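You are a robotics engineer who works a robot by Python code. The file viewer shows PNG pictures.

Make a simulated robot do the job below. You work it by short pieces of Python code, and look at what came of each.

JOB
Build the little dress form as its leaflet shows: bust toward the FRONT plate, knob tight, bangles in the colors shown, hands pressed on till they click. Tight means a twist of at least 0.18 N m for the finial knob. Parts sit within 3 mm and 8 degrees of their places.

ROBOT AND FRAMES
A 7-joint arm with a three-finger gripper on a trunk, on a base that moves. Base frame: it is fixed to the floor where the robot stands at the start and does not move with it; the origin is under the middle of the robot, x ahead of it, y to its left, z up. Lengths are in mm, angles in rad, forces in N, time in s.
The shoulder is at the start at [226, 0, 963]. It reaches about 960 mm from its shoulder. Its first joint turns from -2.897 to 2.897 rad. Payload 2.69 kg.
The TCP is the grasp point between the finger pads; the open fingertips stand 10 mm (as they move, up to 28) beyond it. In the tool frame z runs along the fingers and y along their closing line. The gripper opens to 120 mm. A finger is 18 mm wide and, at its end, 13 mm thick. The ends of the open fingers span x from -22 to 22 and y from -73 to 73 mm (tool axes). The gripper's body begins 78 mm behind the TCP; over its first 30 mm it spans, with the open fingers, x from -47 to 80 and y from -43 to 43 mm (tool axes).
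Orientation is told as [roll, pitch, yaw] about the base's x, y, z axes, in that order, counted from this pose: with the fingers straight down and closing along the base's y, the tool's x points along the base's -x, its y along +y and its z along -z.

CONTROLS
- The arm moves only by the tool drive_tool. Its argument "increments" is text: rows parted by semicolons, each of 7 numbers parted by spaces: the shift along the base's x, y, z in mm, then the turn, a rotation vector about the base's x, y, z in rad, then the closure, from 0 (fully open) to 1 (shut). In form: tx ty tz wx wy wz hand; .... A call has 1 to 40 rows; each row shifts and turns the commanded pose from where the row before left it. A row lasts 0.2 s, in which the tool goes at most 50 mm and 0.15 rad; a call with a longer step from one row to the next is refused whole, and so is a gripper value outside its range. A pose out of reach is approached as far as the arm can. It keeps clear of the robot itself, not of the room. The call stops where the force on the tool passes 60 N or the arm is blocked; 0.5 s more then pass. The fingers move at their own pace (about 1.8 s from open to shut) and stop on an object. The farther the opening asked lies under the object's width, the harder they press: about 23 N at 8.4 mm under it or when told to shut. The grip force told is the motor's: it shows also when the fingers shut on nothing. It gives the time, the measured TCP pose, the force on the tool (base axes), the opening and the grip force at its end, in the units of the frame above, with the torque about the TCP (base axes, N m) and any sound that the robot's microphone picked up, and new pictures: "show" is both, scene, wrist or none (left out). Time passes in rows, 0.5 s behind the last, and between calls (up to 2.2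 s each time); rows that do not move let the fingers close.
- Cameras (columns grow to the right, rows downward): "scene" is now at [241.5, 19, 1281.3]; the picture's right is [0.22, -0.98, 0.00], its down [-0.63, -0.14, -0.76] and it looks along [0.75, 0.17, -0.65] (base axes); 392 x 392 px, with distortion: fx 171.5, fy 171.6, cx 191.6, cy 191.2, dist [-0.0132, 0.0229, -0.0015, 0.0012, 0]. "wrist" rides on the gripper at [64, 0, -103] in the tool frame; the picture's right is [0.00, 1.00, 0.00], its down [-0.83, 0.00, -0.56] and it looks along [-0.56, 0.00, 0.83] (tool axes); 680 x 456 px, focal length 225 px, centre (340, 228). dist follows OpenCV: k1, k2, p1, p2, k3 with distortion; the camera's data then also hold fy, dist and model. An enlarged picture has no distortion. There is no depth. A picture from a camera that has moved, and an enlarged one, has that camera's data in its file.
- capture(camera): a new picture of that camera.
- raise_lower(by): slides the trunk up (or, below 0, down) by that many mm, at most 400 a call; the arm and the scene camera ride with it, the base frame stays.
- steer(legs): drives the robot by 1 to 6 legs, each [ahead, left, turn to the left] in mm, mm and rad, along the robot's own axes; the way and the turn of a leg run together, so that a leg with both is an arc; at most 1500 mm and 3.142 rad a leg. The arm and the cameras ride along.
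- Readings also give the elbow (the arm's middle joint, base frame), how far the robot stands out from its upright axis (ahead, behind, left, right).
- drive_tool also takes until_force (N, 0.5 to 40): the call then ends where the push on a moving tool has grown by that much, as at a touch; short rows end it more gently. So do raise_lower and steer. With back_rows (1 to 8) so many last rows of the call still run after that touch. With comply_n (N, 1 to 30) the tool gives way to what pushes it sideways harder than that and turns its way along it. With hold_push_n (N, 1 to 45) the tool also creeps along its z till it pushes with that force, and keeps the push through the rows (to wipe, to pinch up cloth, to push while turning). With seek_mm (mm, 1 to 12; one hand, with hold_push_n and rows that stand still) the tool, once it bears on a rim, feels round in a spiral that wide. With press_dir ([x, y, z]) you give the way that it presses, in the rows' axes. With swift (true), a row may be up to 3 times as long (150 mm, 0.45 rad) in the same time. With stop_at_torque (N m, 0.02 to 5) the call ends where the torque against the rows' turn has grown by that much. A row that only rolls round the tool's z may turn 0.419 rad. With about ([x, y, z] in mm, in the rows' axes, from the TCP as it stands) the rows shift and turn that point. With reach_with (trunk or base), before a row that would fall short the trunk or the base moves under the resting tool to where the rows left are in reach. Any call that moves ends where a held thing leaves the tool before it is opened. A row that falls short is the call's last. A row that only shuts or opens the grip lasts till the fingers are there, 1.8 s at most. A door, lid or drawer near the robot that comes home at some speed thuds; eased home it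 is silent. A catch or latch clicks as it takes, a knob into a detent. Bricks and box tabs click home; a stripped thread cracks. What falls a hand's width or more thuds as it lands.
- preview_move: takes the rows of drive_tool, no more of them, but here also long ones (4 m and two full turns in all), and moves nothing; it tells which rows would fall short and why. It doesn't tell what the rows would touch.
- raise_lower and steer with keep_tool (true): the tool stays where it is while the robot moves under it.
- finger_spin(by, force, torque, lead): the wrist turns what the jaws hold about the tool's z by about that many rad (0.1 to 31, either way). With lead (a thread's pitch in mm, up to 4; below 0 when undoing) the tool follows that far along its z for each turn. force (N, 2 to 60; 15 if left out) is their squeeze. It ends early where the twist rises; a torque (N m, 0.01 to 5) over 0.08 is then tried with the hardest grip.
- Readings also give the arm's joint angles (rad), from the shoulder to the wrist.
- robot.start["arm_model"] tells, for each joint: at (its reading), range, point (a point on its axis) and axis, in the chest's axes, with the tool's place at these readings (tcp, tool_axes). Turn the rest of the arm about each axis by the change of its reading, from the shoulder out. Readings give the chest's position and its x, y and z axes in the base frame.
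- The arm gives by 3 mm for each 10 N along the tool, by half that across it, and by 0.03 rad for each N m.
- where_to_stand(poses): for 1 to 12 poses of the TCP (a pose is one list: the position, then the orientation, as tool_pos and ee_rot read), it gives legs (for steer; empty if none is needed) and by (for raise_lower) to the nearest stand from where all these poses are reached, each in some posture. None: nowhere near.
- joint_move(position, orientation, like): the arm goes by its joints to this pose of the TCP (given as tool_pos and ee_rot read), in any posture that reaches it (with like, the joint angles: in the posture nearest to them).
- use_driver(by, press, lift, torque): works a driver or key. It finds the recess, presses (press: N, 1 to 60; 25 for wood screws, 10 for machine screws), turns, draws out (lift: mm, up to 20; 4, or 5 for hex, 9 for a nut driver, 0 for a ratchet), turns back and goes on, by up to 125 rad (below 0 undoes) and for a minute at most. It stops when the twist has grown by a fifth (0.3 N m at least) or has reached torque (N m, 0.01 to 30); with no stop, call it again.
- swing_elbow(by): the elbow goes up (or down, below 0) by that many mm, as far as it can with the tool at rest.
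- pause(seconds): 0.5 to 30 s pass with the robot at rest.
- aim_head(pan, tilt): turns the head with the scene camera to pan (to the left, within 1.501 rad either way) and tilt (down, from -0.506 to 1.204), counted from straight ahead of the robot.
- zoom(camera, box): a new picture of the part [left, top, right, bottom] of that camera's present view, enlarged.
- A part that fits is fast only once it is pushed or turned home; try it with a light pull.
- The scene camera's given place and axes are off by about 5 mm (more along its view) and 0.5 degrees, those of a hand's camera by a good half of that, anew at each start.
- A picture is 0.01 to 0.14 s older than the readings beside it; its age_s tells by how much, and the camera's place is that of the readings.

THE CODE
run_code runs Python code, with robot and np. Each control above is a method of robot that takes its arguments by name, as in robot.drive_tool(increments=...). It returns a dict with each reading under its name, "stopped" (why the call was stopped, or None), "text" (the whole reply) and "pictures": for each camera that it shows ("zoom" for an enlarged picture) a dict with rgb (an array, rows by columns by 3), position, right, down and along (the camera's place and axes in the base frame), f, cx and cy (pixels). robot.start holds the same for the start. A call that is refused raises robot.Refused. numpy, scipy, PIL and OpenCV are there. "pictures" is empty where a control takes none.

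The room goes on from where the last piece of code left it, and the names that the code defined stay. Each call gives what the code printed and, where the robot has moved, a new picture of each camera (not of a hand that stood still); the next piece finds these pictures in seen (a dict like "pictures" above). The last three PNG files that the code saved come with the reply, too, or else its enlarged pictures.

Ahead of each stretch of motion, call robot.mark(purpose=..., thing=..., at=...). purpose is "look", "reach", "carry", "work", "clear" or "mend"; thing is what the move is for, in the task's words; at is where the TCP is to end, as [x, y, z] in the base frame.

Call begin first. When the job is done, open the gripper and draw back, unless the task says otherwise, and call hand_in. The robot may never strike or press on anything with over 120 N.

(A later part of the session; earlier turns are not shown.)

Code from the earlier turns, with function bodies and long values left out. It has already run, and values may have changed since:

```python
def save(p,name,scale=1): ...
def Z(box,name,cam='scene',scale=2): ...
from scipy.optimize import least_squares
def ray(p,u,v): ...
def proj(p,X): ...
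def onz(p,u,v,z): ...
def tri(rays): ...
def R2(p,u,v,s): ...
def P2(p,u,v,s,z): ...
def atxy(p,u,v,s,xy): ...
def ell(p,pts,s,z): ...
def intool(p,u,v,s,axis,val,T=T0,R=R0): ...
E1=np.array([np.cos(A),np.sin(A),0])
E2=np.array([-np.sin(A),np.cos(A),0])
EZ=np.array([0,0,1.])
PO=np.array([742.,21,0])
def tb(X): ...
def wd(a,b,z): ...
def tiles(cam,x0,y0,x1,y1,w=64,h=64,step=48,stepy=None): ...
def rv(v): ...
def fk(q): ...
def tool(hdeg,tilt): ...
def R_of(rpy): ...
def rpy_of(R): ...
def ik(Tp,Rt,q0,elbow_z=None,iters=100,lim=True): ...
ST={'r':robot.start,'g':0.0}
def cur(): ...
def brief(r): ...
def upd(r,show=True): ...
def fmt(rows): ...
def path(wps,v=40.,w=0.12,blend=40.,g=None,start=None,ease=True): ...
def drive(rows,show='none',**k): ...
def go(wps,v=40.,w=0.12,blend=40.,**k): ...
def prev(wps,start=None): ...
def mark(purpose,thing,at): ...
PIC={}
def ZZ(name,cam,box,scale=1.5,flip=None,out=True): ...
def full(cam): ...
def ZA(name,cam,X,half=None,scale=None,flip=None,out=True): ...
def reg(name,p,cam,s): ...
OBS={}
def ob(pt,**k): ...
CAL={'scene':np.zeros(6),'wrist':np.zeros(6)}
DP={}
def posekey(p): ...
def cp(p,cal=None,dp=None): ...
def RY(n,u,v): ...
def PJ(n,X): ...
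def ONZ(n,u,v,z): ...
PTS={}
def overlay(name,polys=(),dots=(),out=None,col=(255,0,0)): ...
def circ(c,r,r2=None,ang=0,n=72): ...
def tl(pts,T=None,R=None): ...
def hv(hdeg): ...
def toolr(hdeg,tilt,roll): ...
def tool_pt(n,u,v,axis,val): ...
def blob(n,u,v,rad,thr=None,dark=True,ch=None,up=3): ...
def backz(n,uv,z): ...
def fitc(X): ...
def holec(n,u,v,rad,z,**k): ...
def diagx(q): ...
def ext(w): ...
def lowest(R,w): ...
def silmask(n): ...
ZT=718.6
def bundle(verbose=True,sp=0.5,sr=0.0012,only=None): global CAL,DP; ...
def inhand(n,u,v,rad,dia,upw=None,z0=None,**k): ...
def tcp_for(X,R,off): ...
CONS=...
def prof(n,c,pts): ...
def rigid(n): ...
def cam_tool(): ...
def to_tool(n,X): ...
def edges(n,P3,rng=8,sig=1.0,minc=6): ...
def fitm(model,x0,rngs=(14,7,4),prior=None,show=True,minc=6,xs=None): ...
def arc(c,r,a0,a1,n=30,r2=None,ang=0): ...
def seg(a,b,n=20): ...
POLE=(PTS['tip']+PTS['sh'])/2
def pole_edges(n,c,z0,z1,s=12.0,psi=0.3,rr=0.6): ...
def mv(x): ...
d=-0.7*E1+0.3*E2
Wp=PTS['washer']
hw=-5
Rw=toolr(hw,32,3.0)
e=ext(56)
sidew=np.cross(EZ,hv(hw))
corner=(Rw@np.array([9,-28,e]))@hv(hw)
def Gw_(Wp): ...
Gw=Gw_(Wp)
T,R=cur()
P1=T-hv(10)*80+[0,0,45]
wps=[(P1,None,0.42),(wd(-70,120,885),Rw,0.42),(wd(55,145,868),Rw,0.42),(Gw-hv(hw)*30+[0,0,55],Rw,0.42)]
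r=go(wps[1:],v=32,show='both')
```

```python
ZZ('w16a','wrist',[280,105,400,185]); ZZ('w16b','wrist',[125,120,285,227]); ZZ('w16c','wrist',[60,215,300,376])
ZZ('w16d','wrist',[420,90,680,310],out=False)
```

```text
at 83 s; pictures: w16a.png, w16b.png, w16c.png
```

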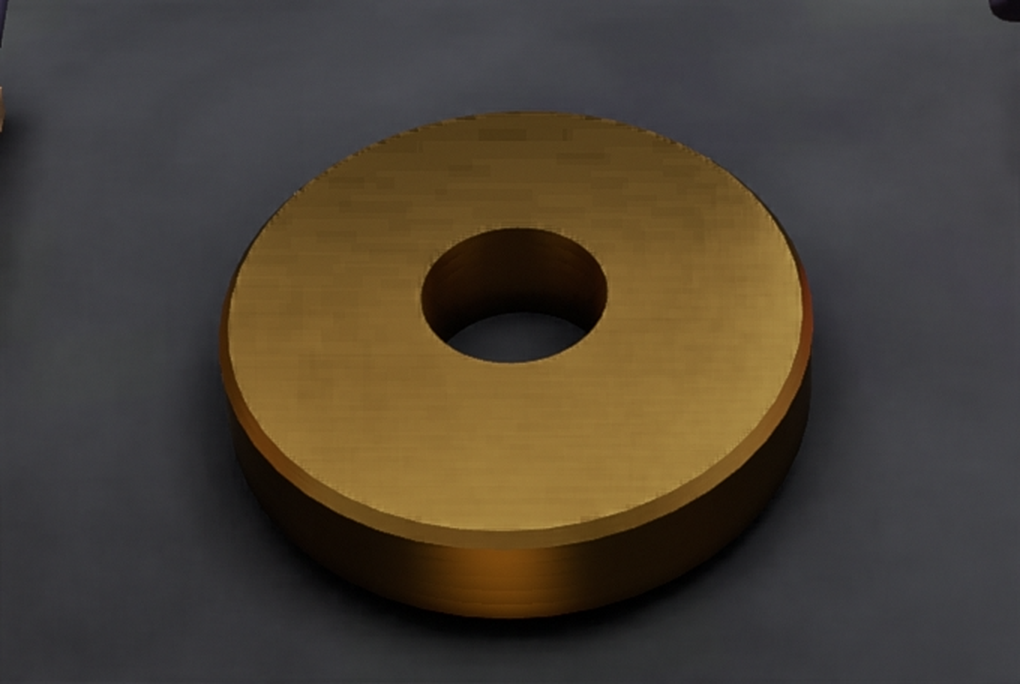

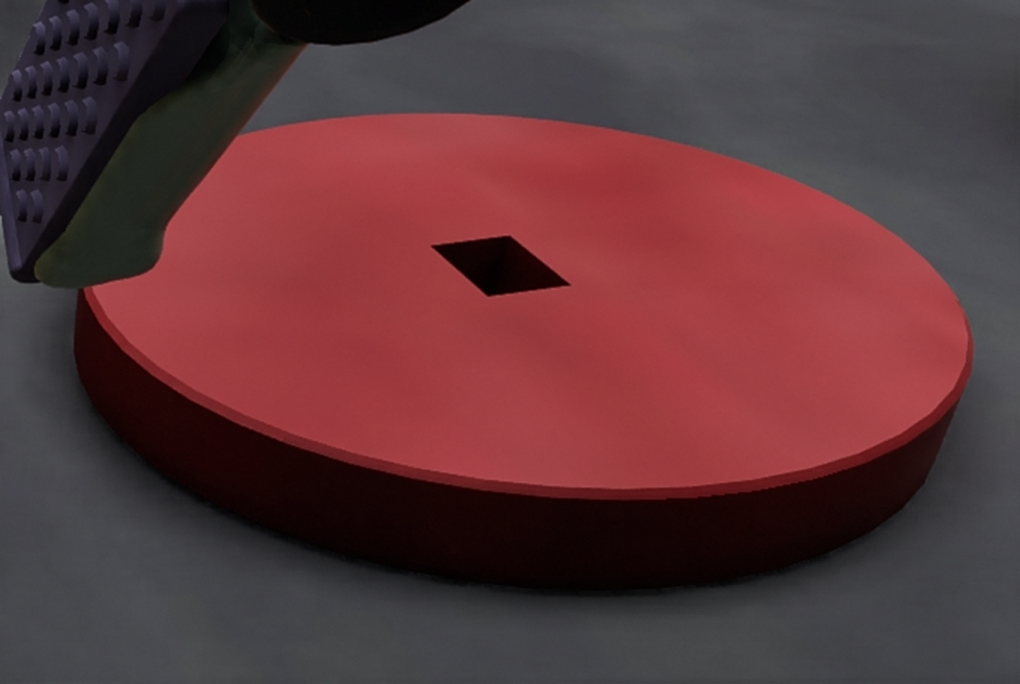

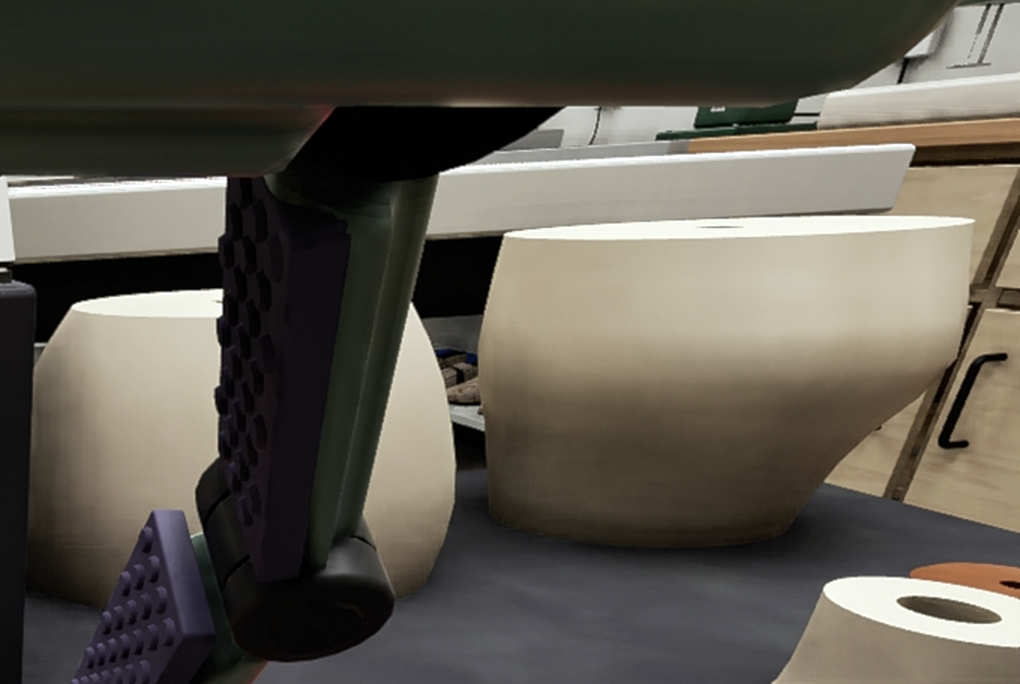

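```python
x=fitm(lambda x:[('w16a',circ(wd(x[0],x[1],731.7),x[2]))],[*tb(ONZ('w16a',514,294,731.7))[:2],8.8],show=False)
ob('washer',w16a=tuple(PJ('w16a',wd(x[0],x[1],731.7))[0])); wq=[(431,245),(510,236),(571,285),(489,296)]; ob('waist',w16b=diagx(wq)); ob('neck',w16c=(949,609))
bundle(only=['washer','waist','neck','tip'])
Wp=PTS['washer']; Wa=PTS['waist']
C=np.array([tb(ONZ('w16b',u,v,Wa[2])) for u,v in wq]); print(C,np.linalg.norm(C-np.roll(C,1,0),axis=1))
xw=fitm(lambda x:[('w16b',arc(wd(x[0],x[1],Wa[2]),x[2],-75,35,40,x[3],x[4])),('w16b',arc(wd(x[0],x[1],Wa[2]-1),x[2]+1,120,250,40,x[3]+1,x[4]))],[*tb(Wa)[:2],42,58,2],rngs=(20,10,4))
Gw=Gw_(Wp); print(tb(Gw))
r=go([(Gw+[0,0,14]-hv(hw)*3,Rw,0.44),(Gw,Rw,0.44)],v=16,blend=10); print(r['tool_pos']-Gw)
ZZ('w17a','wrist',[250,115,430,236])
```

```text
fit [141.11 138.98   8.83] sd [0.02 0.02 0.01] med res 0.14 n 73
neck [ 195.9 -143.6  756.7] sd [1.  1.3 1.2] res [0.2, 0.5, 0.9, 1.0, 0.8, 0.9, 1.8, 0.3]
washer [141.8 139.3 731.7] sd [0.9 1.3 1.2] res [0.5, 0.4, 0.0, 0.3, 0.4, 0.5, 0.1]
waist [163.9  14.7 736.5] sd [0.9 1.3 1.3] res [0.4, 0.5, 0.7, 0.8, 0.3, 0.9, 0.6, 0.4]
tip [   4.    -1.6 1158.7] sd [0.9 1.2 1.2] res [0.9, 0.4, 1.0, 0.2, 0.7]
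scene [-1.276  1.751  1.78 ] [4.565 3.709 4.98 ] [1.28  1.195 1.057] 
wrist [-0.453  2.848  1.419] [-3.338 -5.045 -0.078] [1.199 1.148 0.893]
[[170.003  21.301 736.545]
 [170.419   8.919 736.545]
 [157.985   8.15  736.545]
 [157.284  20.553 736.545]] [12.741 12.389 12.458 12.422]
fit [164.9   14.25  42.75  58.35   2.43] sd [0.04 0.12 0.05 0.14 0.22] med res 0.23 n 72
[136.62  137.942 752.185]
t 84.8 tb [134.2 137.6 753.3] rot [0.062, -0.56, 0.309] F [-0.1, -0.1, -0.8] M [0.03, 0.02, -0.02] open 67.8 gf 0.1 stop None
   q [0.515, 1.874, -1.15, 1.566, -1.618, 1.545, -2.358] elbow [-255.  -56.  801.] trunk [-258.0, 356.0] {"joints allow a turn about the tool's z of": [5.411, -0.524]}
[-2.023 -1.356  1.115]
at 85 s; pictures: scene, wrist, w16b.png, w17a.png
```

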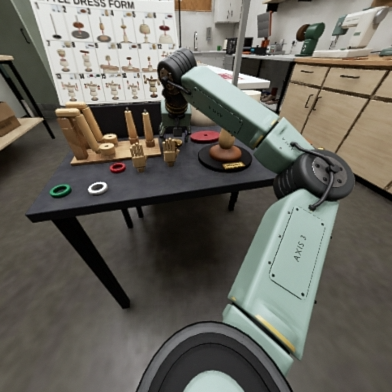

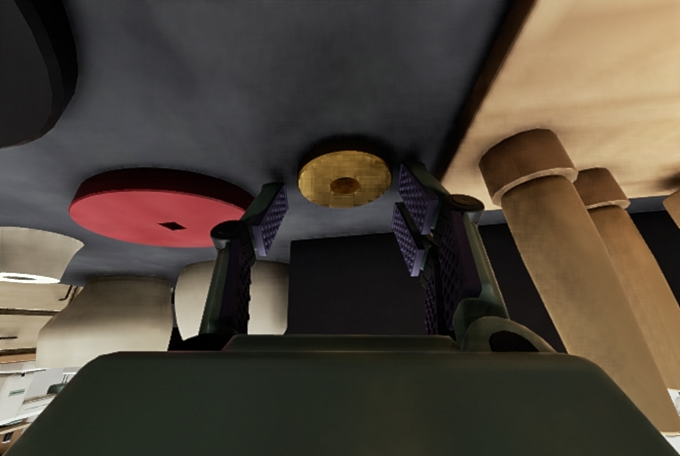

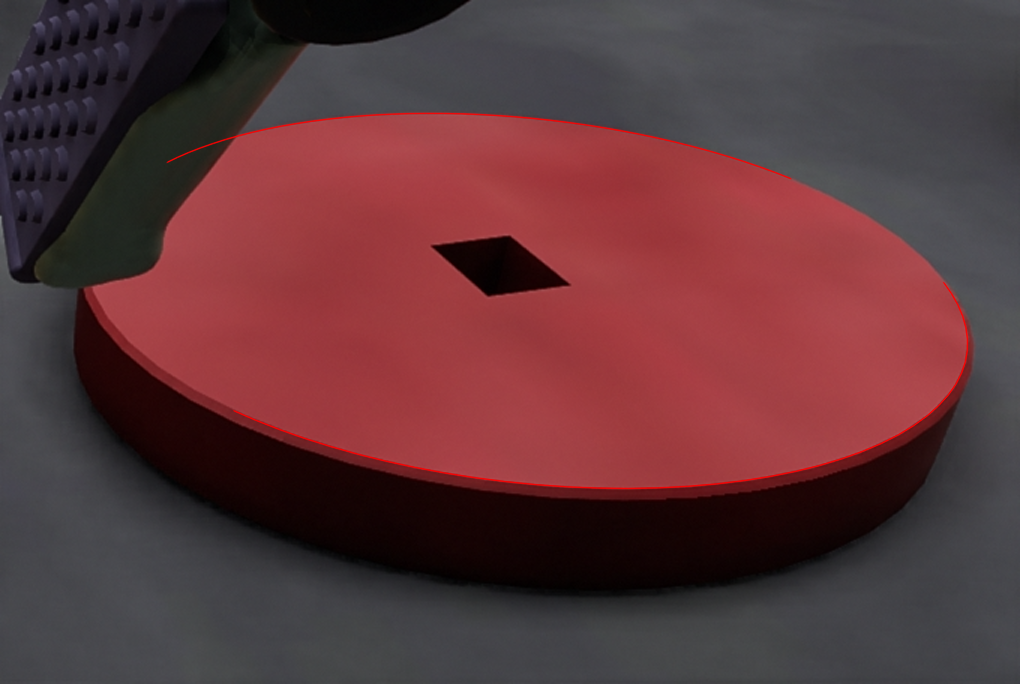

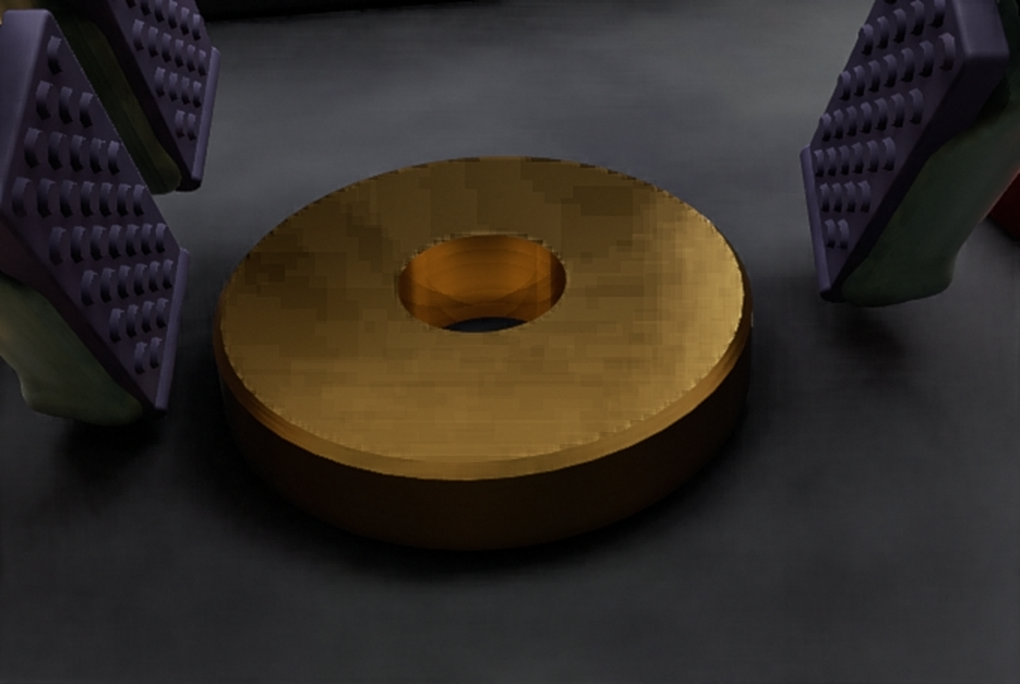

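```python
def washer_model(n,c,ro,rh,a=0):
    return [(n,circ(c,rh,n=40)),(n,arc(c-[0,0,1],ro,a+100,a+260,40)),(n,arc(c,ro-1,a-50,a+50,30))]
x=fitm(lambda x:washer_model('w16a',wd(x[0],x[1],731.7),x[2],x[3],hw),[*tb(Wp)[:2],28,8.8],rngs=(7,4,3),show=False); RO,RH=x[2:]
x=fitm(lambda x:washer_model('w17a',wd(*x),RO,RH,hw),tb(ONZ('w17a',482,282,731.7)),rngs=(10,5,3))
Wt=to_tool('w17a',wd(*x)); T,R=cur(); print('washer top in tool',Wt,'rel',tb(R@Wt+PO))
want=Rw.T@(Wp-Gw); print('wanted',want)
for nm,(u,v,xx) in dict(single=(822,298,9),lower=(166,409,22)).items():
    c,M=rigid('w17a'); o,d=RY('w17a',u,v); o2=to_tool('w17a',o); d2=to_tool('w17a',o+d)-o2; print(nm,o2+d2*(xx-o2[0])/d2[0],ext(67.8))
```

```text
fit [141.7  139.28  27.96   8.83] sd [0.02 0.02 0.02 0.02] med res 0.02 n 108
fit [140.61 139.74 730.73] sd [0.08 0.02 0.06] med res 0.28 n 107
washer top in tool [ 6.851  1.8   21.356] rel [  5.81    2.401 -21.604]
wanted [ 6.656  0.7   20.114]
single [  9.    -33.477  20.771] 26.545731514104226
lower [22.    31.558 16.288] 26.545731514104226
at 85 s; pictures: w17a.png
```

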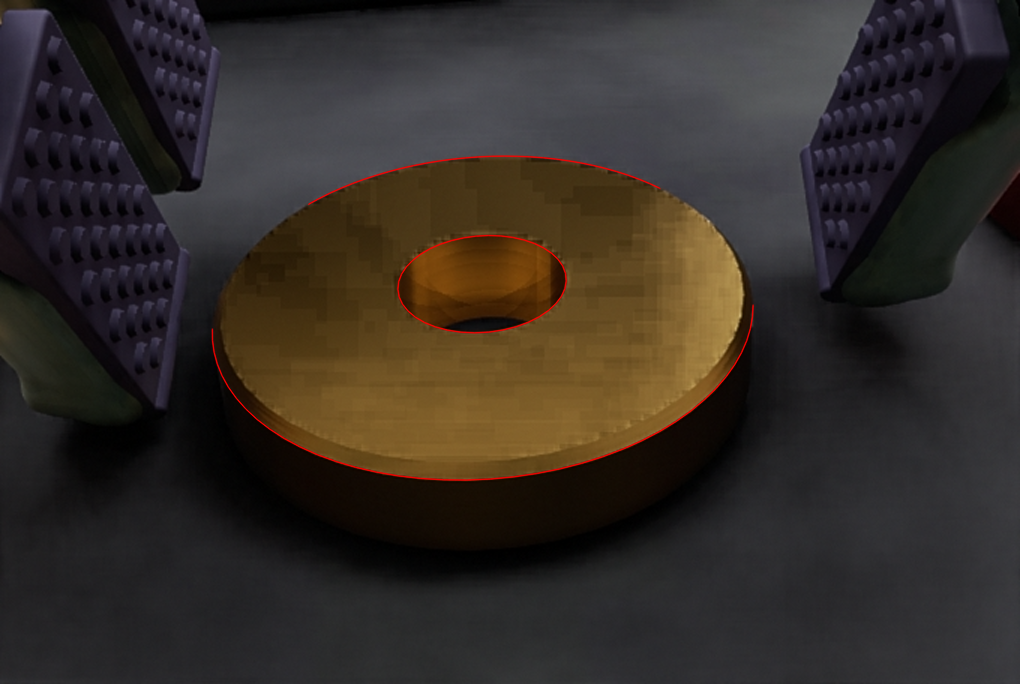

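```python
FING=[('f0',119.9,[((388,545),9,-1),((343,388),-9,-1)]),
('w2a',112.7,[((778,490),9,-1),((759,418),-9,-1),((217,549),22,1),((240,469),4,1),((249,434),-4,1),((268,367),-22,1)]),
('w17a',67.8,[((822,298),9,-1),((800,150),-9,-1),((166,409),22,1),((189,252),4,1),((199,189),-4,1),((220,50),-22,1)]),
('w10a',65.5,[((755,532),9,-1),((737,412),-9,-1),((242,622),22,1),((259,495),4,1),((267,441),-4,1),((283,329),-22,1)])]
al=np.array([-0.5555,0,0.8315]); M0=np.stack([[0,1,0],np.cross(al,[0,1,0]),al],1).astype(float); M0[:,1]/=np.linalg.norm(M0[:,1]); M0[:,2]/=np.linalg.norm(M0[:,2])
def fing_res(c,par):
    "c: wrist cal; par: delta, inset, e per picture"
    pos=np.array([64,0,-103.])+M0@c[:3]; M=M0@rv(c[3:]); r=[]
    for k,(n,w,L) in enumerate(FING):
        p=PIC[n]
        for uv,xx,sg in L:
            mid=0 if sg<0 else 13*np.sign(xx); X=np.array([xx-par[1]*np.sign(xx-mid),sg*(w/2+par[0]),par[2+k]])
            q=(X-pos)@M; r+=list(((np.array([p['cx'],p['cy']])+p['f']*p['flip']*q[:2]/q[2])*p['s']-uv)/2.0)
    r+=[(par[0]-0.7)/0.7,(par[1]-0.2)/0.3,(par[2]-9.7)/0.6]
    return np.array(r)
s=least_squares(lambda x:np.r_[fing_res(np.r_[x[:3],CAL['wrist'][3:]],x[3:])],[0,0,0,.7,.2,9.7,14,26,27])
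print(s.x,np.sqrt(np.diag(np.linalg.inv(s.jac.T@s.jac))),np.abs(s.fun).max(),[ext(w) for _,w,_ in FING])
print('camera in tool',np.array([64,0,-103.])+M0@s.x[:3])
```

```text
[ 0.055  1.044  0.611  0.182  0.088  9.7   12.143 24.566 25.248] [0.064 0.361 0.744 0.19  0.074 0.6   0.711 0.692 0.707] 3.1419236019476955 [np.float64(9.885037313409995), np.float64(13.880392979199058), np.float64(26.545731514104226), np.float64(26.81874629300104)]
camera in tool [  62.792    0.055 -103.072]
at 85 s; pictures: none, as the robot has not moved
```

```python
import inspect
WPRI=(s.x[:3].copy(),np.array([0.2,0.5,0.8]))
def bundle(verbose=True,sp=0.6,sr=0.0012,only=None):
    global CAL,DP
    names=[n for n in OBS if len({posekey(PIC[k]) for k in OBS[n]})>1]
    keys=sorted({posekey(PIC[k]) for n in names for k in OBS[n]})
    X0=np.array([tri([RY(k,*uv) for k,uv in OBS[n].items()])[0] for n in names])
    used=sorted({k for n in names for k in OBS[n]})
    byp={k:([i for i,n in enumerate(names) if k in OBS[n]],np.array([OBS[n][k] for n in names if k in OBS[n]],float)) for k in used}
    pre={}
    for k in used:
        p=PIC[k]; fl=p.get('flip',1); M=np.stack([np.array(p['right'])*fl,np.array(p['down'])*fl,np.array(p['along'])],1); U,_,Vt=np.linalg.svd(M); pre[k]=(U@Vt,np.array(p['position']),fl,posekey(p))
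    def unp(x):
        cal={'scene':x[:6],'wrist':x[6:12]}; dp={k:x[12+6*i:18+6*i] for i,k in enumerate(keys)}; return cal,dp,x[12+6*len(keys):].reshape(-1,3)
    def res(x):
        cal,dp,X=unp(x); r=[]; cr={c:rv(cal[c][3:]) for c in cal}; dr={k:rv(dp[k][3:]) for k in keys}
        for k in used:
            p=PIC[k]; M,pos,fl,key=pre[k]; pos=pos+M@cal[p['cam']][:3]+dp[key][:3]; M=dr[key]@M@cr[p['cam']]
            i,uv=byp[k]; c=(X[i]-pos)@M; pr=(np.array([p['cx'],p['cy']])+p['f']*fl*c[:,:2]/c[:,2:])*p['s']
            r.append(((pr-uv)/1.0).ravel())
        dr_=x[9:12]-WROT0
        r+= [x[:3]/4,x[3:6]/0.007,(x[6:9]-WPRI[0]+np.cross(dr_,[0,0,130.]))/WPRI[1],x[9:12]/0.004]
        for k in keys: r+=[dp[k][:3]/sp,dp[k][3:]/sr]
        P=dict(zip(names,X)); r.append(np.array([c(P) for c in CONS]))
        return np.concatenate(r)
    x0=np.r_[CAL['scene'],CAL['wrist'],np.concatenate([DP.get(k,np.zeros(6)) for k in keys]),X0.ravel()]
    sc_=np.r_[np.tile([1,1,1,.002,.002,.002],2+len(keys)),np.ones(X0.size)]
    s=least_squares(res,x0,x_scale=sc_,loss='soft_l1',f_scale=2.,max_nfev=20)
    CAL,DP,X=unp(s.x); cov=np.linalg.pinv(s.jac.T@s.jac); sd_=np.sqrt(np.diag(cov))
    for i,n in enumerate(names):
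        PTS[n]=X[i]
        if verbose and (only is None or n in only): print(n,tb(X[i]).round(1),'sd',sd_[12+6*len(keys)+3*i:][:3].round(1),'res',[round(float(np.linalg.norm(PJ(k,X[i])[0]-uv)),1) for k,uv in OBS[n].items()])
    print('scene',CAL['scene'][:3],CAL['scene'][3:]*1000,sd_[:3],'\nwrist',CAL['wrist'][:3],CAL['wrist'][3:]*1000,sd_[6:9],'cost',round(s.cost,1))
    if verbose and only is None:
        for k in keys: print(k[0],np.array(k[1:]),DP[k][:3].round(1),(DP[k][3:]*1000).round(1))
WROT0=CAL['wrist'][3:].copy()
def cam_tool(): return np.array([64,0,-103.])+M0@CAL['wrist'][:3],M0@rv(CAL['wrist'][3:])
bundle()
zw=PTS['washer'][2]
x=fitm(lambda x:washer_model('w17a',wd(*x),RO,RH,hw),tb(ONZ('w17a',482,282,zw-0.5)),rngs=(10,5,3),show=False)
Wt=to_tool('w17a',wd(*x)); T,R=cur(); print('washer top in tool',Wt,'rel',tb(R@Wt+PO),cam_tool()[0])
```

```text
dome [  48.9 -169.7  745.2] sd [1.1 0.4 0.8] res [0.2, 1.0, 0.4, 0.7, 0.3]
barN [   6.6 -296.8  743.4] sd [0.9 0.5 0.7] res [0.8, 1.3, 0.6, 1.0, 0.2]
barM [  91.3 -292.2  743.4] sd [0.9 0.5 0.7] res [0.6, 0.8, 0.6, 0.1, 0.1]
barF [ 176.6 -287.8  743.4] sd [1.1 0.5 0.7] res [0.6, 0.2, 1.7, 1.6, 0.8, 0.7]
knob [ -69.9 -282.7  759.2] sd [1.5 0.8 1.5] res [0.5, 1.3, 2.0, 0.1]
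gold [ 179.3 -223.3  729.8] sd [1.1 0.4 0.7] res [0.6, 0.1, 1.6, 0.7, 0.1, 0.9, 1.3]
cap [ 254.2 -253.   729.5] sd [1.2 0.5 0.8] res [0.6, 0.5, 0.3, 0.4, 0.4, 0.8, 0.2, 0.3]
neck [ 195.2 -142.9  755.5] sd [0.8 0.4 0.7] res [0.2, 0.5, 0.9, 0.9, 0.7, 1.0, 1.7, 0.2]
hips [355.7 -30.8 819.8] sd [1.  0.5 0.8] res [0.8, 0.3, 0.5, 0.9, 0.4]
bust [ 367.2 -226.2  834.9] sd [1.3 0.6 0.8] res [0.4, 0.2, 0.5, 0.3, 0.1]
pl1 [-54.6  29.4 735. ] sd [0.8 0.4 0.8] res [0.8, 0.6, 0.7]
pl2 [-55.1 -30.9 735.1] sd [0.8 0.4 0.8] res [1.7, 1.0, 1.8, 0.2]
pl3 [-74.7 -30.7 734.9] sd [0.8 0.4 0.8] res [0.5, 0.9, 0.6, 0.5]
pl4 [-74.3  29.1 734.6] sd [0.7 0.4 0.8] res [0.5, 0.5, 0.5]
washer [141.1 140.  730.5] sd [0.8 0.4 0.7] res [0.5, 0.4, 0.1, 0.3, 0.3, 0.6, 0.1]
rackBR [189.3 197.1 730.9] sd [0.8 0.5 0.7] res [0.7, 0.4, 1.5, 0.5, 0.4, 0.8]
el1 [ 85.5 357.5 763.2] sd [0.8 0.5 0.7] res [0.9, 0.6, 0.9, 0.3, 0.5]
el2 [160.9 357.5 763.2] sd [0.9 0.5 0.7] res [0.6, 0.4, 0.4, 0.8, 0.5]
waist [163.2  15.4 735.3] sd [0.8 0.4 0.7] res [0.4, 0.5, 0.8, 0.8, 0.4, 0.9, 0.6, 0.4]
tip [   3.3   -0.8 1157.6] sd [0.7 0.4 0.6] res [0.8, 0.3, 1.0, 0.2, 0.6]
sh [   3.1   -0.8 1127.3] sd [0.7 0.4 0.7] res [0.6, 0.7, 0.4, 0.4, 0.4, 0.1]
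foot [  2.3  -0.8 734.2] sd [0.8 0.4 0.8] res [5.4, 2.0, 1.2, 6.6]
pinA [160.4 281.4 848.8] sd [0.8 0.4 0.7] res [0.9, 1.1, 1.9, 0.4]
pinB [125.4 226.  848.6] sd [0.8 0.4 0.7] res [0.8, 1.1, 0.3]
mat1 [ 571.7 -326.   857.9] sd [5.9 0.8 2.7] res [1.1, 0.3, 0.3, 0.9, 0.5, 1.0]
mat3 [614.6 -82.8 860.6] sd [4.  1.1 2. ] res [0.1, 0.4, 0.6, 0.3, 0.2]
vase [  8.2 399.  789.4] sd [0.8 0.5 0.7] res [1.0, 0.5, 0.6, 0.1]
h2tip [ -0.5 168.9 804.3] sd [0.7 0.4 0.6] res [0.9, 0.8, 1.2]
h1tip [ -9.5 256.9 804.2] sd [0.7 0.4 0.6] res [0.0, 0.3, 0.2]
boxBR [247.1  75.  720.6] sd [1.  0.5 0.9] res [0.2, 0.1, 0.3]
rackFL [ 58.7 465.  731.4] sd [1.  0.9 0.8] res [2.4, 1.0, 6.9]
rackFR [ 60.7 196.6 730.3] sd [0.8 0.4 0.7] res [2.2, 1.3, 1.8]
scene [-1.824  3.152  1.968] [4.546 3.709 4.983] [0.789 0.854 0.835] 
wrist [0.069 1.405 1.187] [-3.246 -5.183 -0.113] [0.231 0.517 0.66 ] cost 97.3
scene [ 241.4   18.9 1281.3] [ 0.   0.1 -0.2] [-0.8 -0.4  0.7]
scene [241.5  19.  983. ] [ 0.1  0.1 -0.7] [ 0.7  0.2 -0.8]
scene [ 241.5   19.  1281.3] [-0.1  0.   0. ] [ 0.4  0.2 -0.4]
scene [ 241.5   19.  1349.8] [ 0.1 -0.1  0.2] [ 0.2  0.3 -0. ]
scene [ 241.6   18.9 1353.6] [-0.4  0.1  0.1] [-0.4 -0.3  0.1]
scene [ 241.7   18.9 1353. ] [ 0.2 -0.2  0.3] [-0.1 -0.   0.2]
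wrist [407.4 340.9 869. ] [-0.3 -0.4  0.7] [-0.8  0.6 -0.6]
wrist [ 423.1 -179.7 1073.8] [ 0.3 -0.  -0.4] [-0.5 -0.4  0.7]
wrist [459.2 353.4 802.1] [-0.  -0.  -0.4] [-0.   0.2  0. ]
wrist [ 459.8  352.  1068.8] [-0.  -0.1  0.3] [ 0.2  0.4 -0.6]
wrist [ 594.6 -137.9  952. ] [0.1 0.7 0.2] [-0.5  1.5  0.9]
wrist [632.1   7.3 814.2] [ 0.3  0.3 -0.1] [-0.3 -0.2  0.6]
wrist [ 642.6  -51.9 1251.8] [-0.1  0.2 -0.1] [0.7 0.1 0.3]
wrist [ 645.5    6.9 1221.9] [-0.3  0.3 -0.1] [-0.6 -1.4 -1.6]
wrist [ 651.1 -102.4 1245.6] [-0.1  0.  -0.5] [ 1.1 -1.1  0.2]
wrist [679.7 152.2 860.7] [ 0.2  0.8 -0. ] [ 0.3 -0.1  0.5]
wrist [ 720.4 -127.6  837.8] [ 0.1 -0.6 -0. ] [0.6 0.4 0.2]
wrist [ 740.  -126.7  787.5] [ 0.2 -0.1  0.3] [ 0.  -0.1  0.3]
wrist [ 740.3 -124.4  822.7] [ 0.1 -0.2 -0.5] [-0.   0.6 -0.2]
wrist [ 740.9 -125.5  794. ] [-0.5 -0.8  0.8] [ 0.1 -0.6 -1. ]
fit [139.86 140.38 729.52] sd [0.08 0.02 0.06] med res 0.28 n 107
washer top in tool [ 8.1    2.303 21.944] rel [  5.122   3.032 -22.738] [  62.172    0.069 -102.793]
at 85 s; pictures: none, as the robot has not moved
```

```python
d=hv(hw)*1.7+sidew*2.0+[0,0,-0.8]
r=drive([[*d,0,0,0,0.46],[0,0,0,0,0,0,0.62],[0,0,0,0,0,0,0.62]])
ZZ('w17b','wrist',[250,115,430,236])
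mark('carry','brass washer (step 4)',POLE+[0,0,862])
r=drive([[0,0,2,0,0,0,0.62],[0,0,6,0,0,0,0.62],[0,0,7,0,0,0,0.62],[0,0,3,0,0,0,0.62]])
ZZ('w17c','wrist',[250,115,430,236])
```

```text
t 85.9 tb [136.2 139.9 752.4] rot [0.065, -0.561, 0.308] F [-0.4, 2.3, 2.0] M [0.04, 0.07, 0.02] open 55.2 gf 20.5 stop None
   q [0.508, 1.874, -1.154, 1.56, -1.618, 1.541, -2.356] elbow [-252.  -53.  800.] trunk [-258.0, 356.0] {'mean force': [-0.69, 1.15, 3.01], "joints allow a turn about the tool's z of": [5.411, -0.524]}
t 87.0 tb [137.6 139.6 769. ] rot [0.063, -0.56, 0.31] F [0.6, -0.4, -1.9] M [0.02, 0.02, -0.01] open 55.2 gf 20.1 stop None
   q [0.494, 1.901, -1.141, 1.518, -1.602, 1.56, -2.375] elbow [-250.  -52.  810.] trunk [-258.0, 356.0] {"joints allow a turn about the tool's z of": [5.411, -0.524]}
at 87 s; pictures: scene, wrist, w17b.png, w17c.png
```

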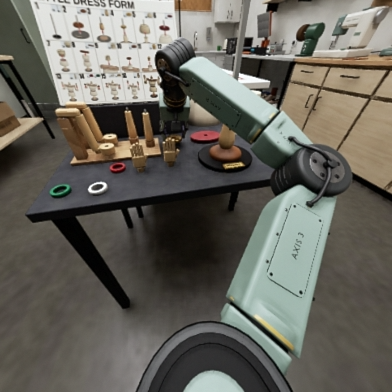

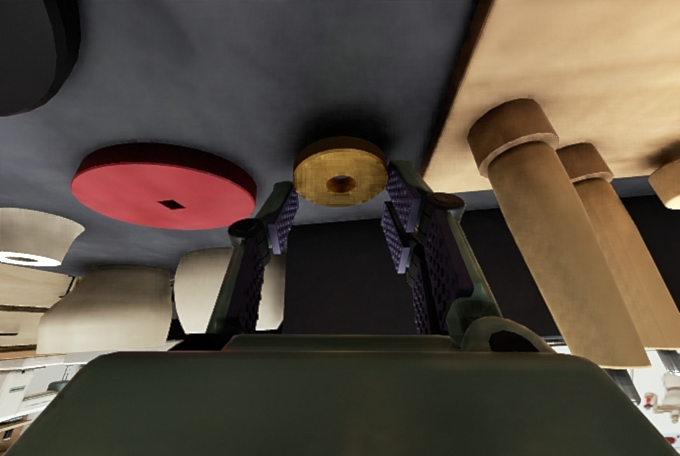

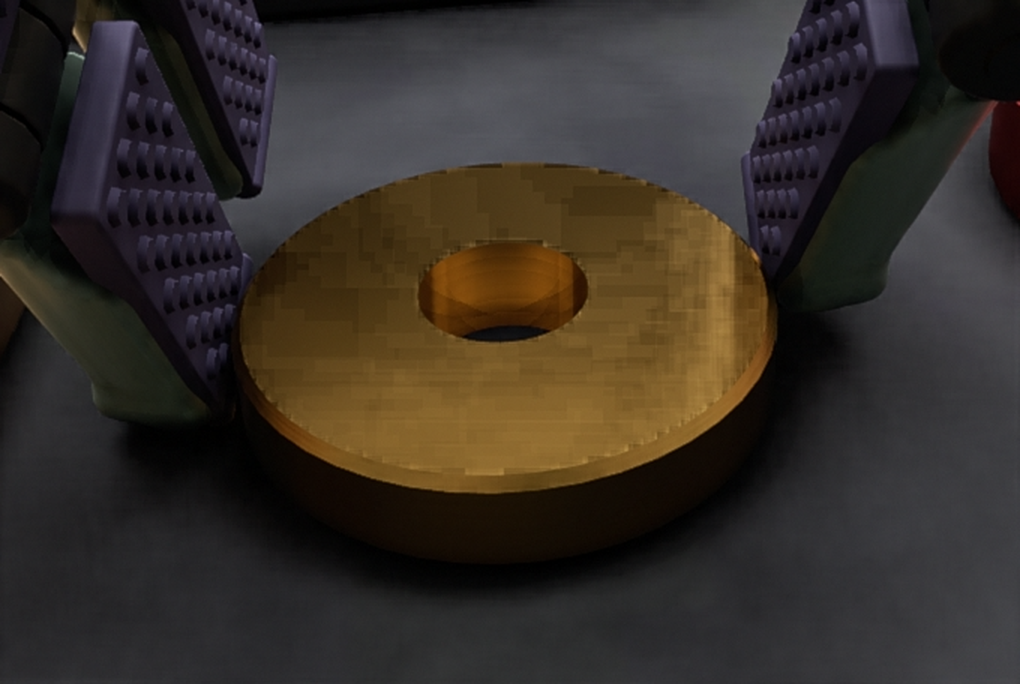

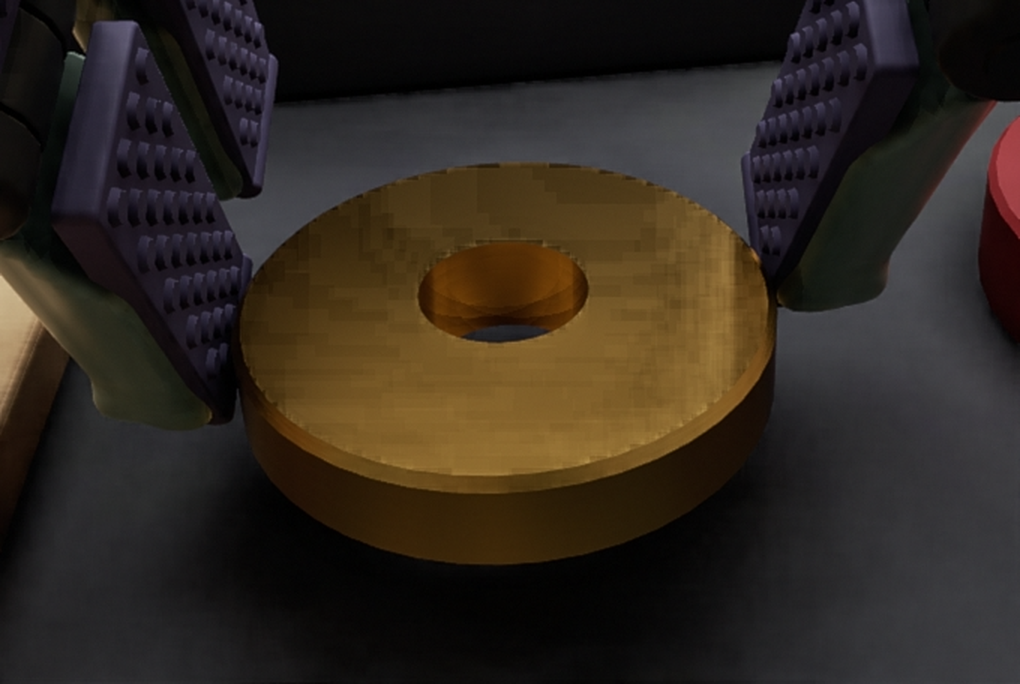

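```python
POLE=(PTS['tip']+PTS['sh'])/2; POLE[2]=0; ZTIP=PTS['tip'][2]; ZSH=PTS['sh'][2]
T,R=cur()
x=fitm(lambda x:washer_model('w17c',wd(*x),RO,RH,hw),tb(ONZ('w17c',503,291,T[2]-22)),rngs=(10,5,3),show=False)
Wt=to_tool('w17c',wd(*x)); print(Wt); Rw2=PIC['w17c']['R']
r=upd(robot.raise_lower(by=353))
Tg=tcp_for(POLE+[0,0,ZTIP+10+8],Rw2,Wt); print(tb(Tg))
wps=[(wd(45,50,1207),Rw2),(Tg+[0,0,8],Rw2),(Tg,Rw2)]
prev(wps)
r=go(wps,v=30,blend=30)
ZA('w18a','wrist',POLE+[0,0,ZTIP+5],75)
```

```text
fit [141.81 140.26 746.74] sd [0.08 0.02 0.06] med res 0.27 n 97
[ 9.46   0.094 21.042]
t 92.1 tb [ 138.   139.8 1122.2] rot [0.063, -0.559, 0.308] F [0.7, -0.3, -1.9] M [0.01, 0.01, 0.01] open 55.2 gf 20.2 stop None
   q [0.492, 1.892, -1.134, 1.524, -1.611, 1.566, -2.374] elbow [-248.  -53. 1161.] trunk [-611.0, 3.0] {}
[  -0.096   -1.802 1198.369]
every row is in reach
t 94.6 tb [  -1.7   -1.8 1197.7] rot [0.063, -0.558, 0.309] F [0.1, 0.8, -2.0] M [0.03, -0.02, 0.01] open 55.2 gf 20.3 stop None
   q [0.902, 1.873, -0.834, 1.639, -1.426, 1.747, -2.587] elbow [-374. -123. 1162.] trunk [-611.0, 3.0] {"joints allow a turn about the tool's z of": [5.585, -0.349]}
at 95 s; pictures: scene, wrist, w18a.png
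```

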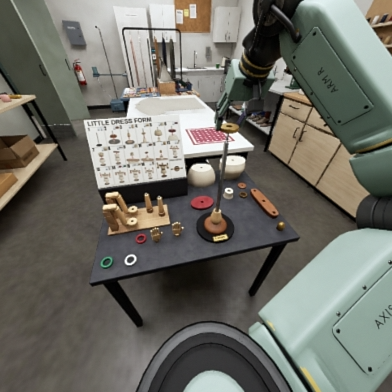

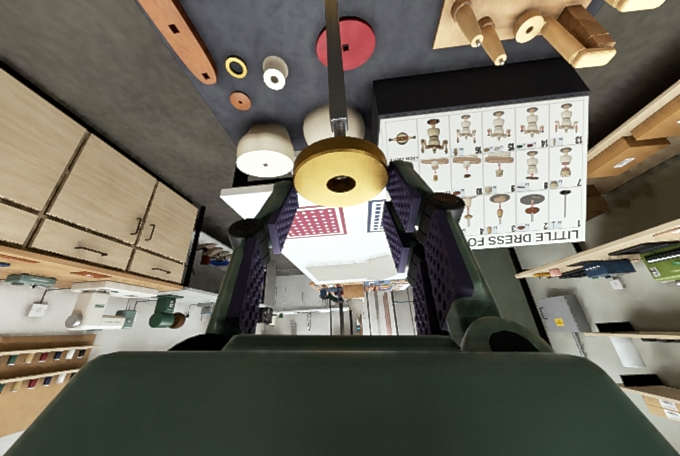

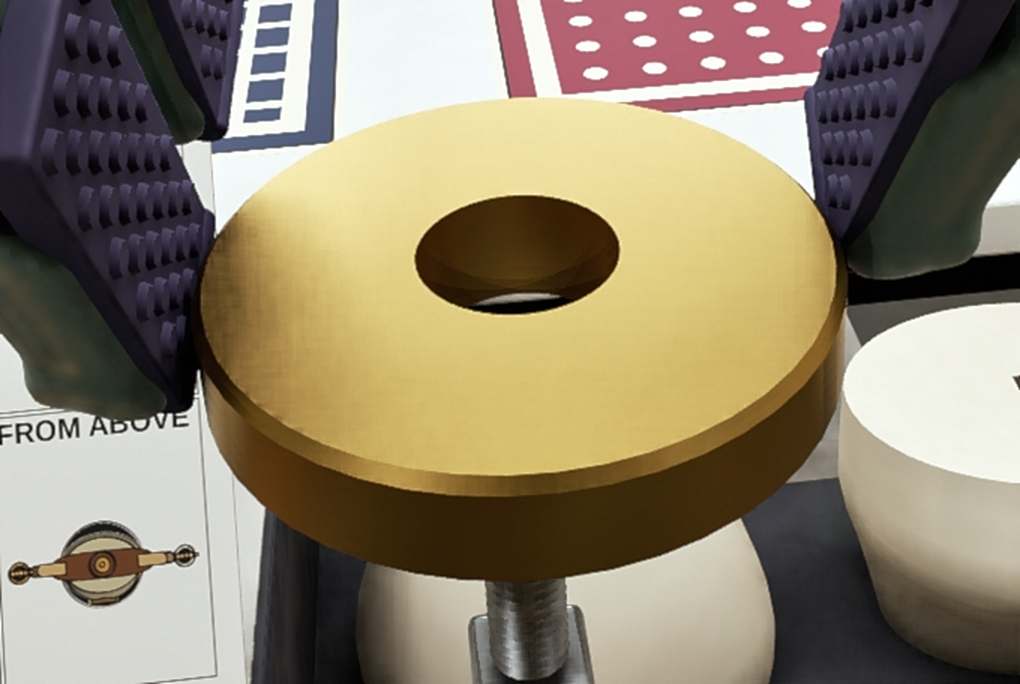

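```python
T,R=cur(); Tg=tcp_for(POLE+[0,0,ZSH+10+5],R,Wt); d=Tg-T; d[:2]*=0.6; print(d)
r=drive([[d[0],d[1],-3,0,0,0,.62]]+[[0,0,(d[2]+3)/5,0,0,0,.62]]*5,until_force=3)
ZA('w19a','wrist',POLE+[0,0,ZTIP-12],57)
T,R=cur()
ct,Mt=cam_tool()
def from_tool(n,Xt):
    c,M=rigid(n); ct,Mt=cam_tool(); return c+M@(Mt.T@(np.array(Xt)-ct))
x=fitm(lambda x:[('w19a',arc(wd(*x),RH,60,150)),('w19a',arc(wd(*x),RH,200,300)),('w19a',arc(wd(*x)-[0,0,1],RO,100,260,40))],tb(from_tool('w19a',Wt)),rngs=(10,5,3),show=False)
print(PJ('w19a',POLE+[0,0,ZTIP]))
```

```text
[  0.91    0.446 -32.604]
t 96.5 tb [  -0.2   -2.4 1166. ] rot [0.063, -0.56, 0.317] F [0.4, -0.4, -1.1] M [-0.01, -0.01, 0.0] open 55.2 gf 20.4 stop None
   q [0.925, 1.813, -0.864, 1.719, -1.452, 1.709, -2.573] elbow [-379. -132. 1141.] trunk [-611.0, 3.0] {"joints allow a turn about the tool's z of": [5.585, -0.349]}
fit [   2.47   -2.84 1143.33] sd [0.08 0.01 0.06] med res 0.26 n 82
[[489.401 212.386]]
at 97 s; pictures: scene, wrist, w19a.png
```

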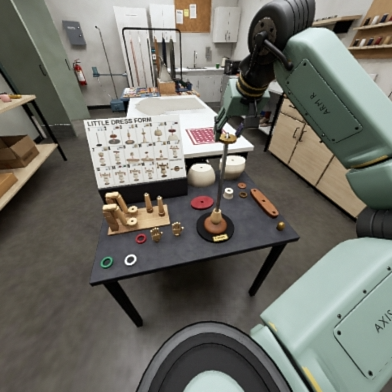

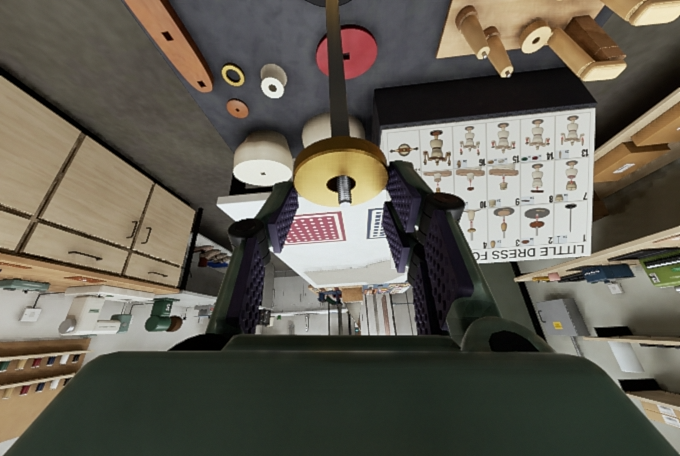

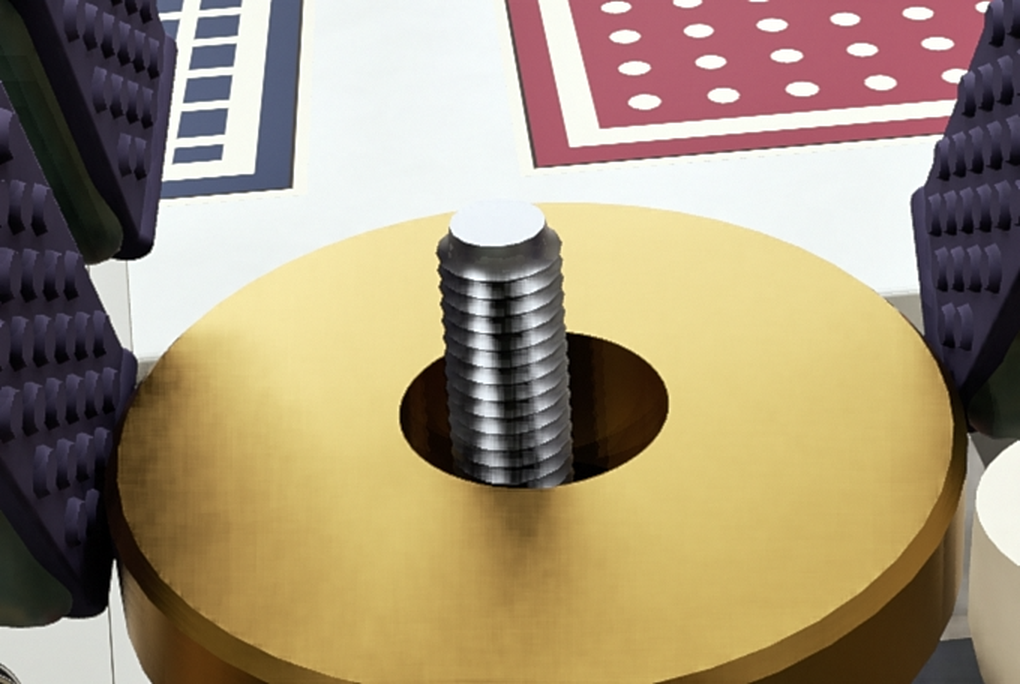

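```python
xh=x.copy()
xt=fitm(lambda x:[('w19a',arc(wd(*x),3.0,60,300,40))],tb(ONZ('w19a',497.5,223,ZTIP)),rngs=(6,4,3),show=False)
print('by size',xh[:2]-xt[:2]); t2=tb(ONZ('w19a',*PJ('w19a',wd(*xt))[0],ZTIP)); print('by height',t2,xh[:2]-t2[:2])
ZA('s7a','scene',POLE+[0,0,1140])
def mv(x):
    c=wd(*x[:3]); pc=wd(x[3],x[4],0)
    return [('s7a',arc(c-[0,0,10],RO,95,225)),('s7a',arc(c,RO-1,-70,-30,15)),('s7a',arc(c,RO-1,0,30,15))]+pole_edges('s7a',pc,1095,1118,11.85)
xs=fitm(mv,[xh[0],xh[1],xh[2],3.2,-0.8],rngs=(8,4,3),prior=lambda x:[(x[0]-xh[0])*3,(x[3]-3.2)*3])
l=hv(-23+90); print('scene lateral offset',(wd(xs[0],xs[1],0)-wd(xs[3],xs[4],0))@l, 'along',tb(l+PO))
```

```text
fit [   2.66   -1.23 1157.1 ] sd [0.62 0.03 0.36] med res 0.27 n 40
by size [-0.185 -1.612]
by height [   1.85    -1.2   1157.556] [ 0.619 -1.639]
fit [   2.48   -1.52 1144.08   14.53   -6.2 ] sd [0.32 0.23 0.15 2.22 1.03] med res 0.12 n 85
scene lateral offset -0.40104645439522685 along [0.391 0.921 0.   ]
at 97 s; pictures: s7a.png
```

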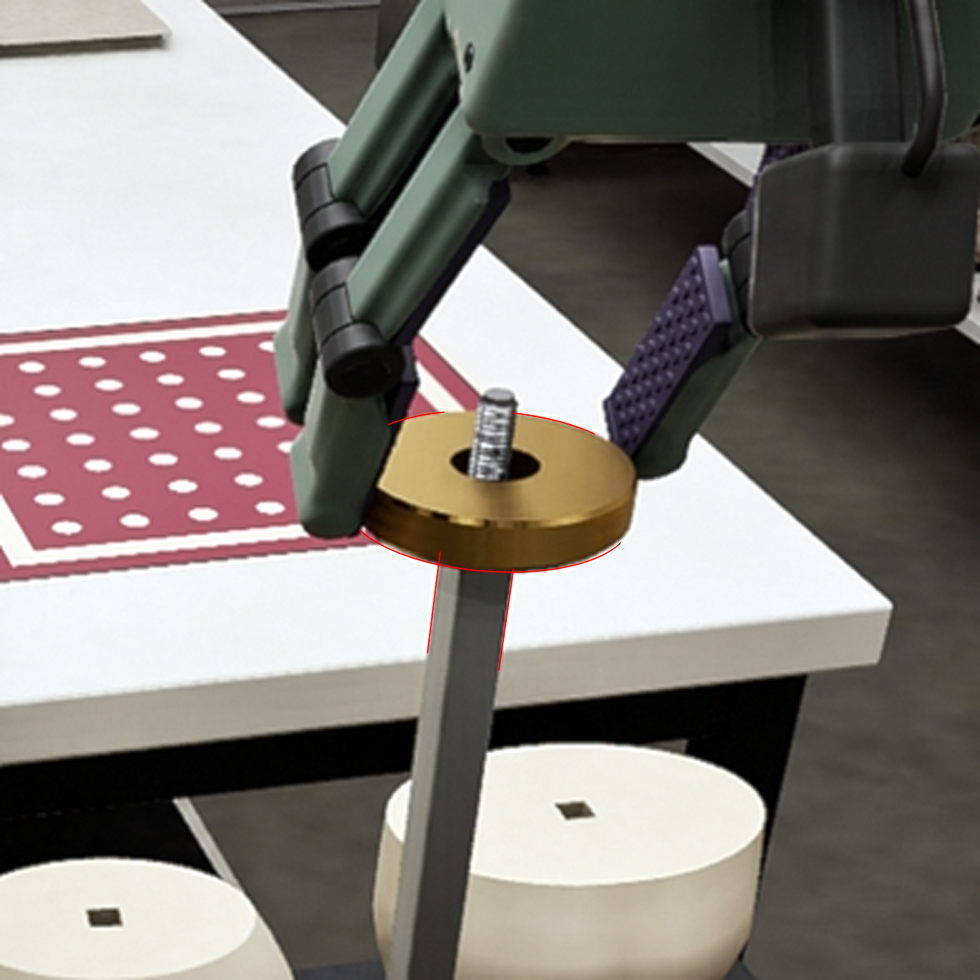

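```python
d=-0.5*E1+1.6*E2
r=drive([[d[0],d[1],-1,0,0,0,.62]]+[[0,0,-1.5,0,0,0,.62]]*9,until_force=2.5)
ZA('w19b','wrist',POLE+[0,0,ZTIP-22],57)
if r['stopped'] is None:
    r=upd(robot.raise_lower(by=-115,until_force=3))
ZZ('w19c','wrist',[250,115,430,236])
```

```text
t 99.0 tb [  -0.3   -1.1 1151.5] rot [0.063, -0.56, 0.317] F [0.6, 0.6, -1.5] M [0.0, -0.03, -0.02] open 55.2 gf 20.6 stop None
   q [0.937, 1.791, -0.878, 1.759, -1.464, 1.693, -2.557] elbow [-383. -137. 1133.] trunk [-611.0, 3.0] {"joints allow a turn about the tool's z of": [5.585, -0.349]}
t 106.7 tb [  -1.2   -0.3 1037.6] rot [0.063, -0.56, 0.317] F [-0.2, -0.5, -1.4] M [-0.01, 0.01, 0.01] open 55.2 gf 19.9 stop None
   q [0.935, 1.78, -0.876, 1.768, -1.473, 1.696, -2.553] elbow [-380. -137. 1018.] trunk [-496.0, 118.0] {}
at 107 s; pictures: scene, wrist, w19b.png, w19c.png
```

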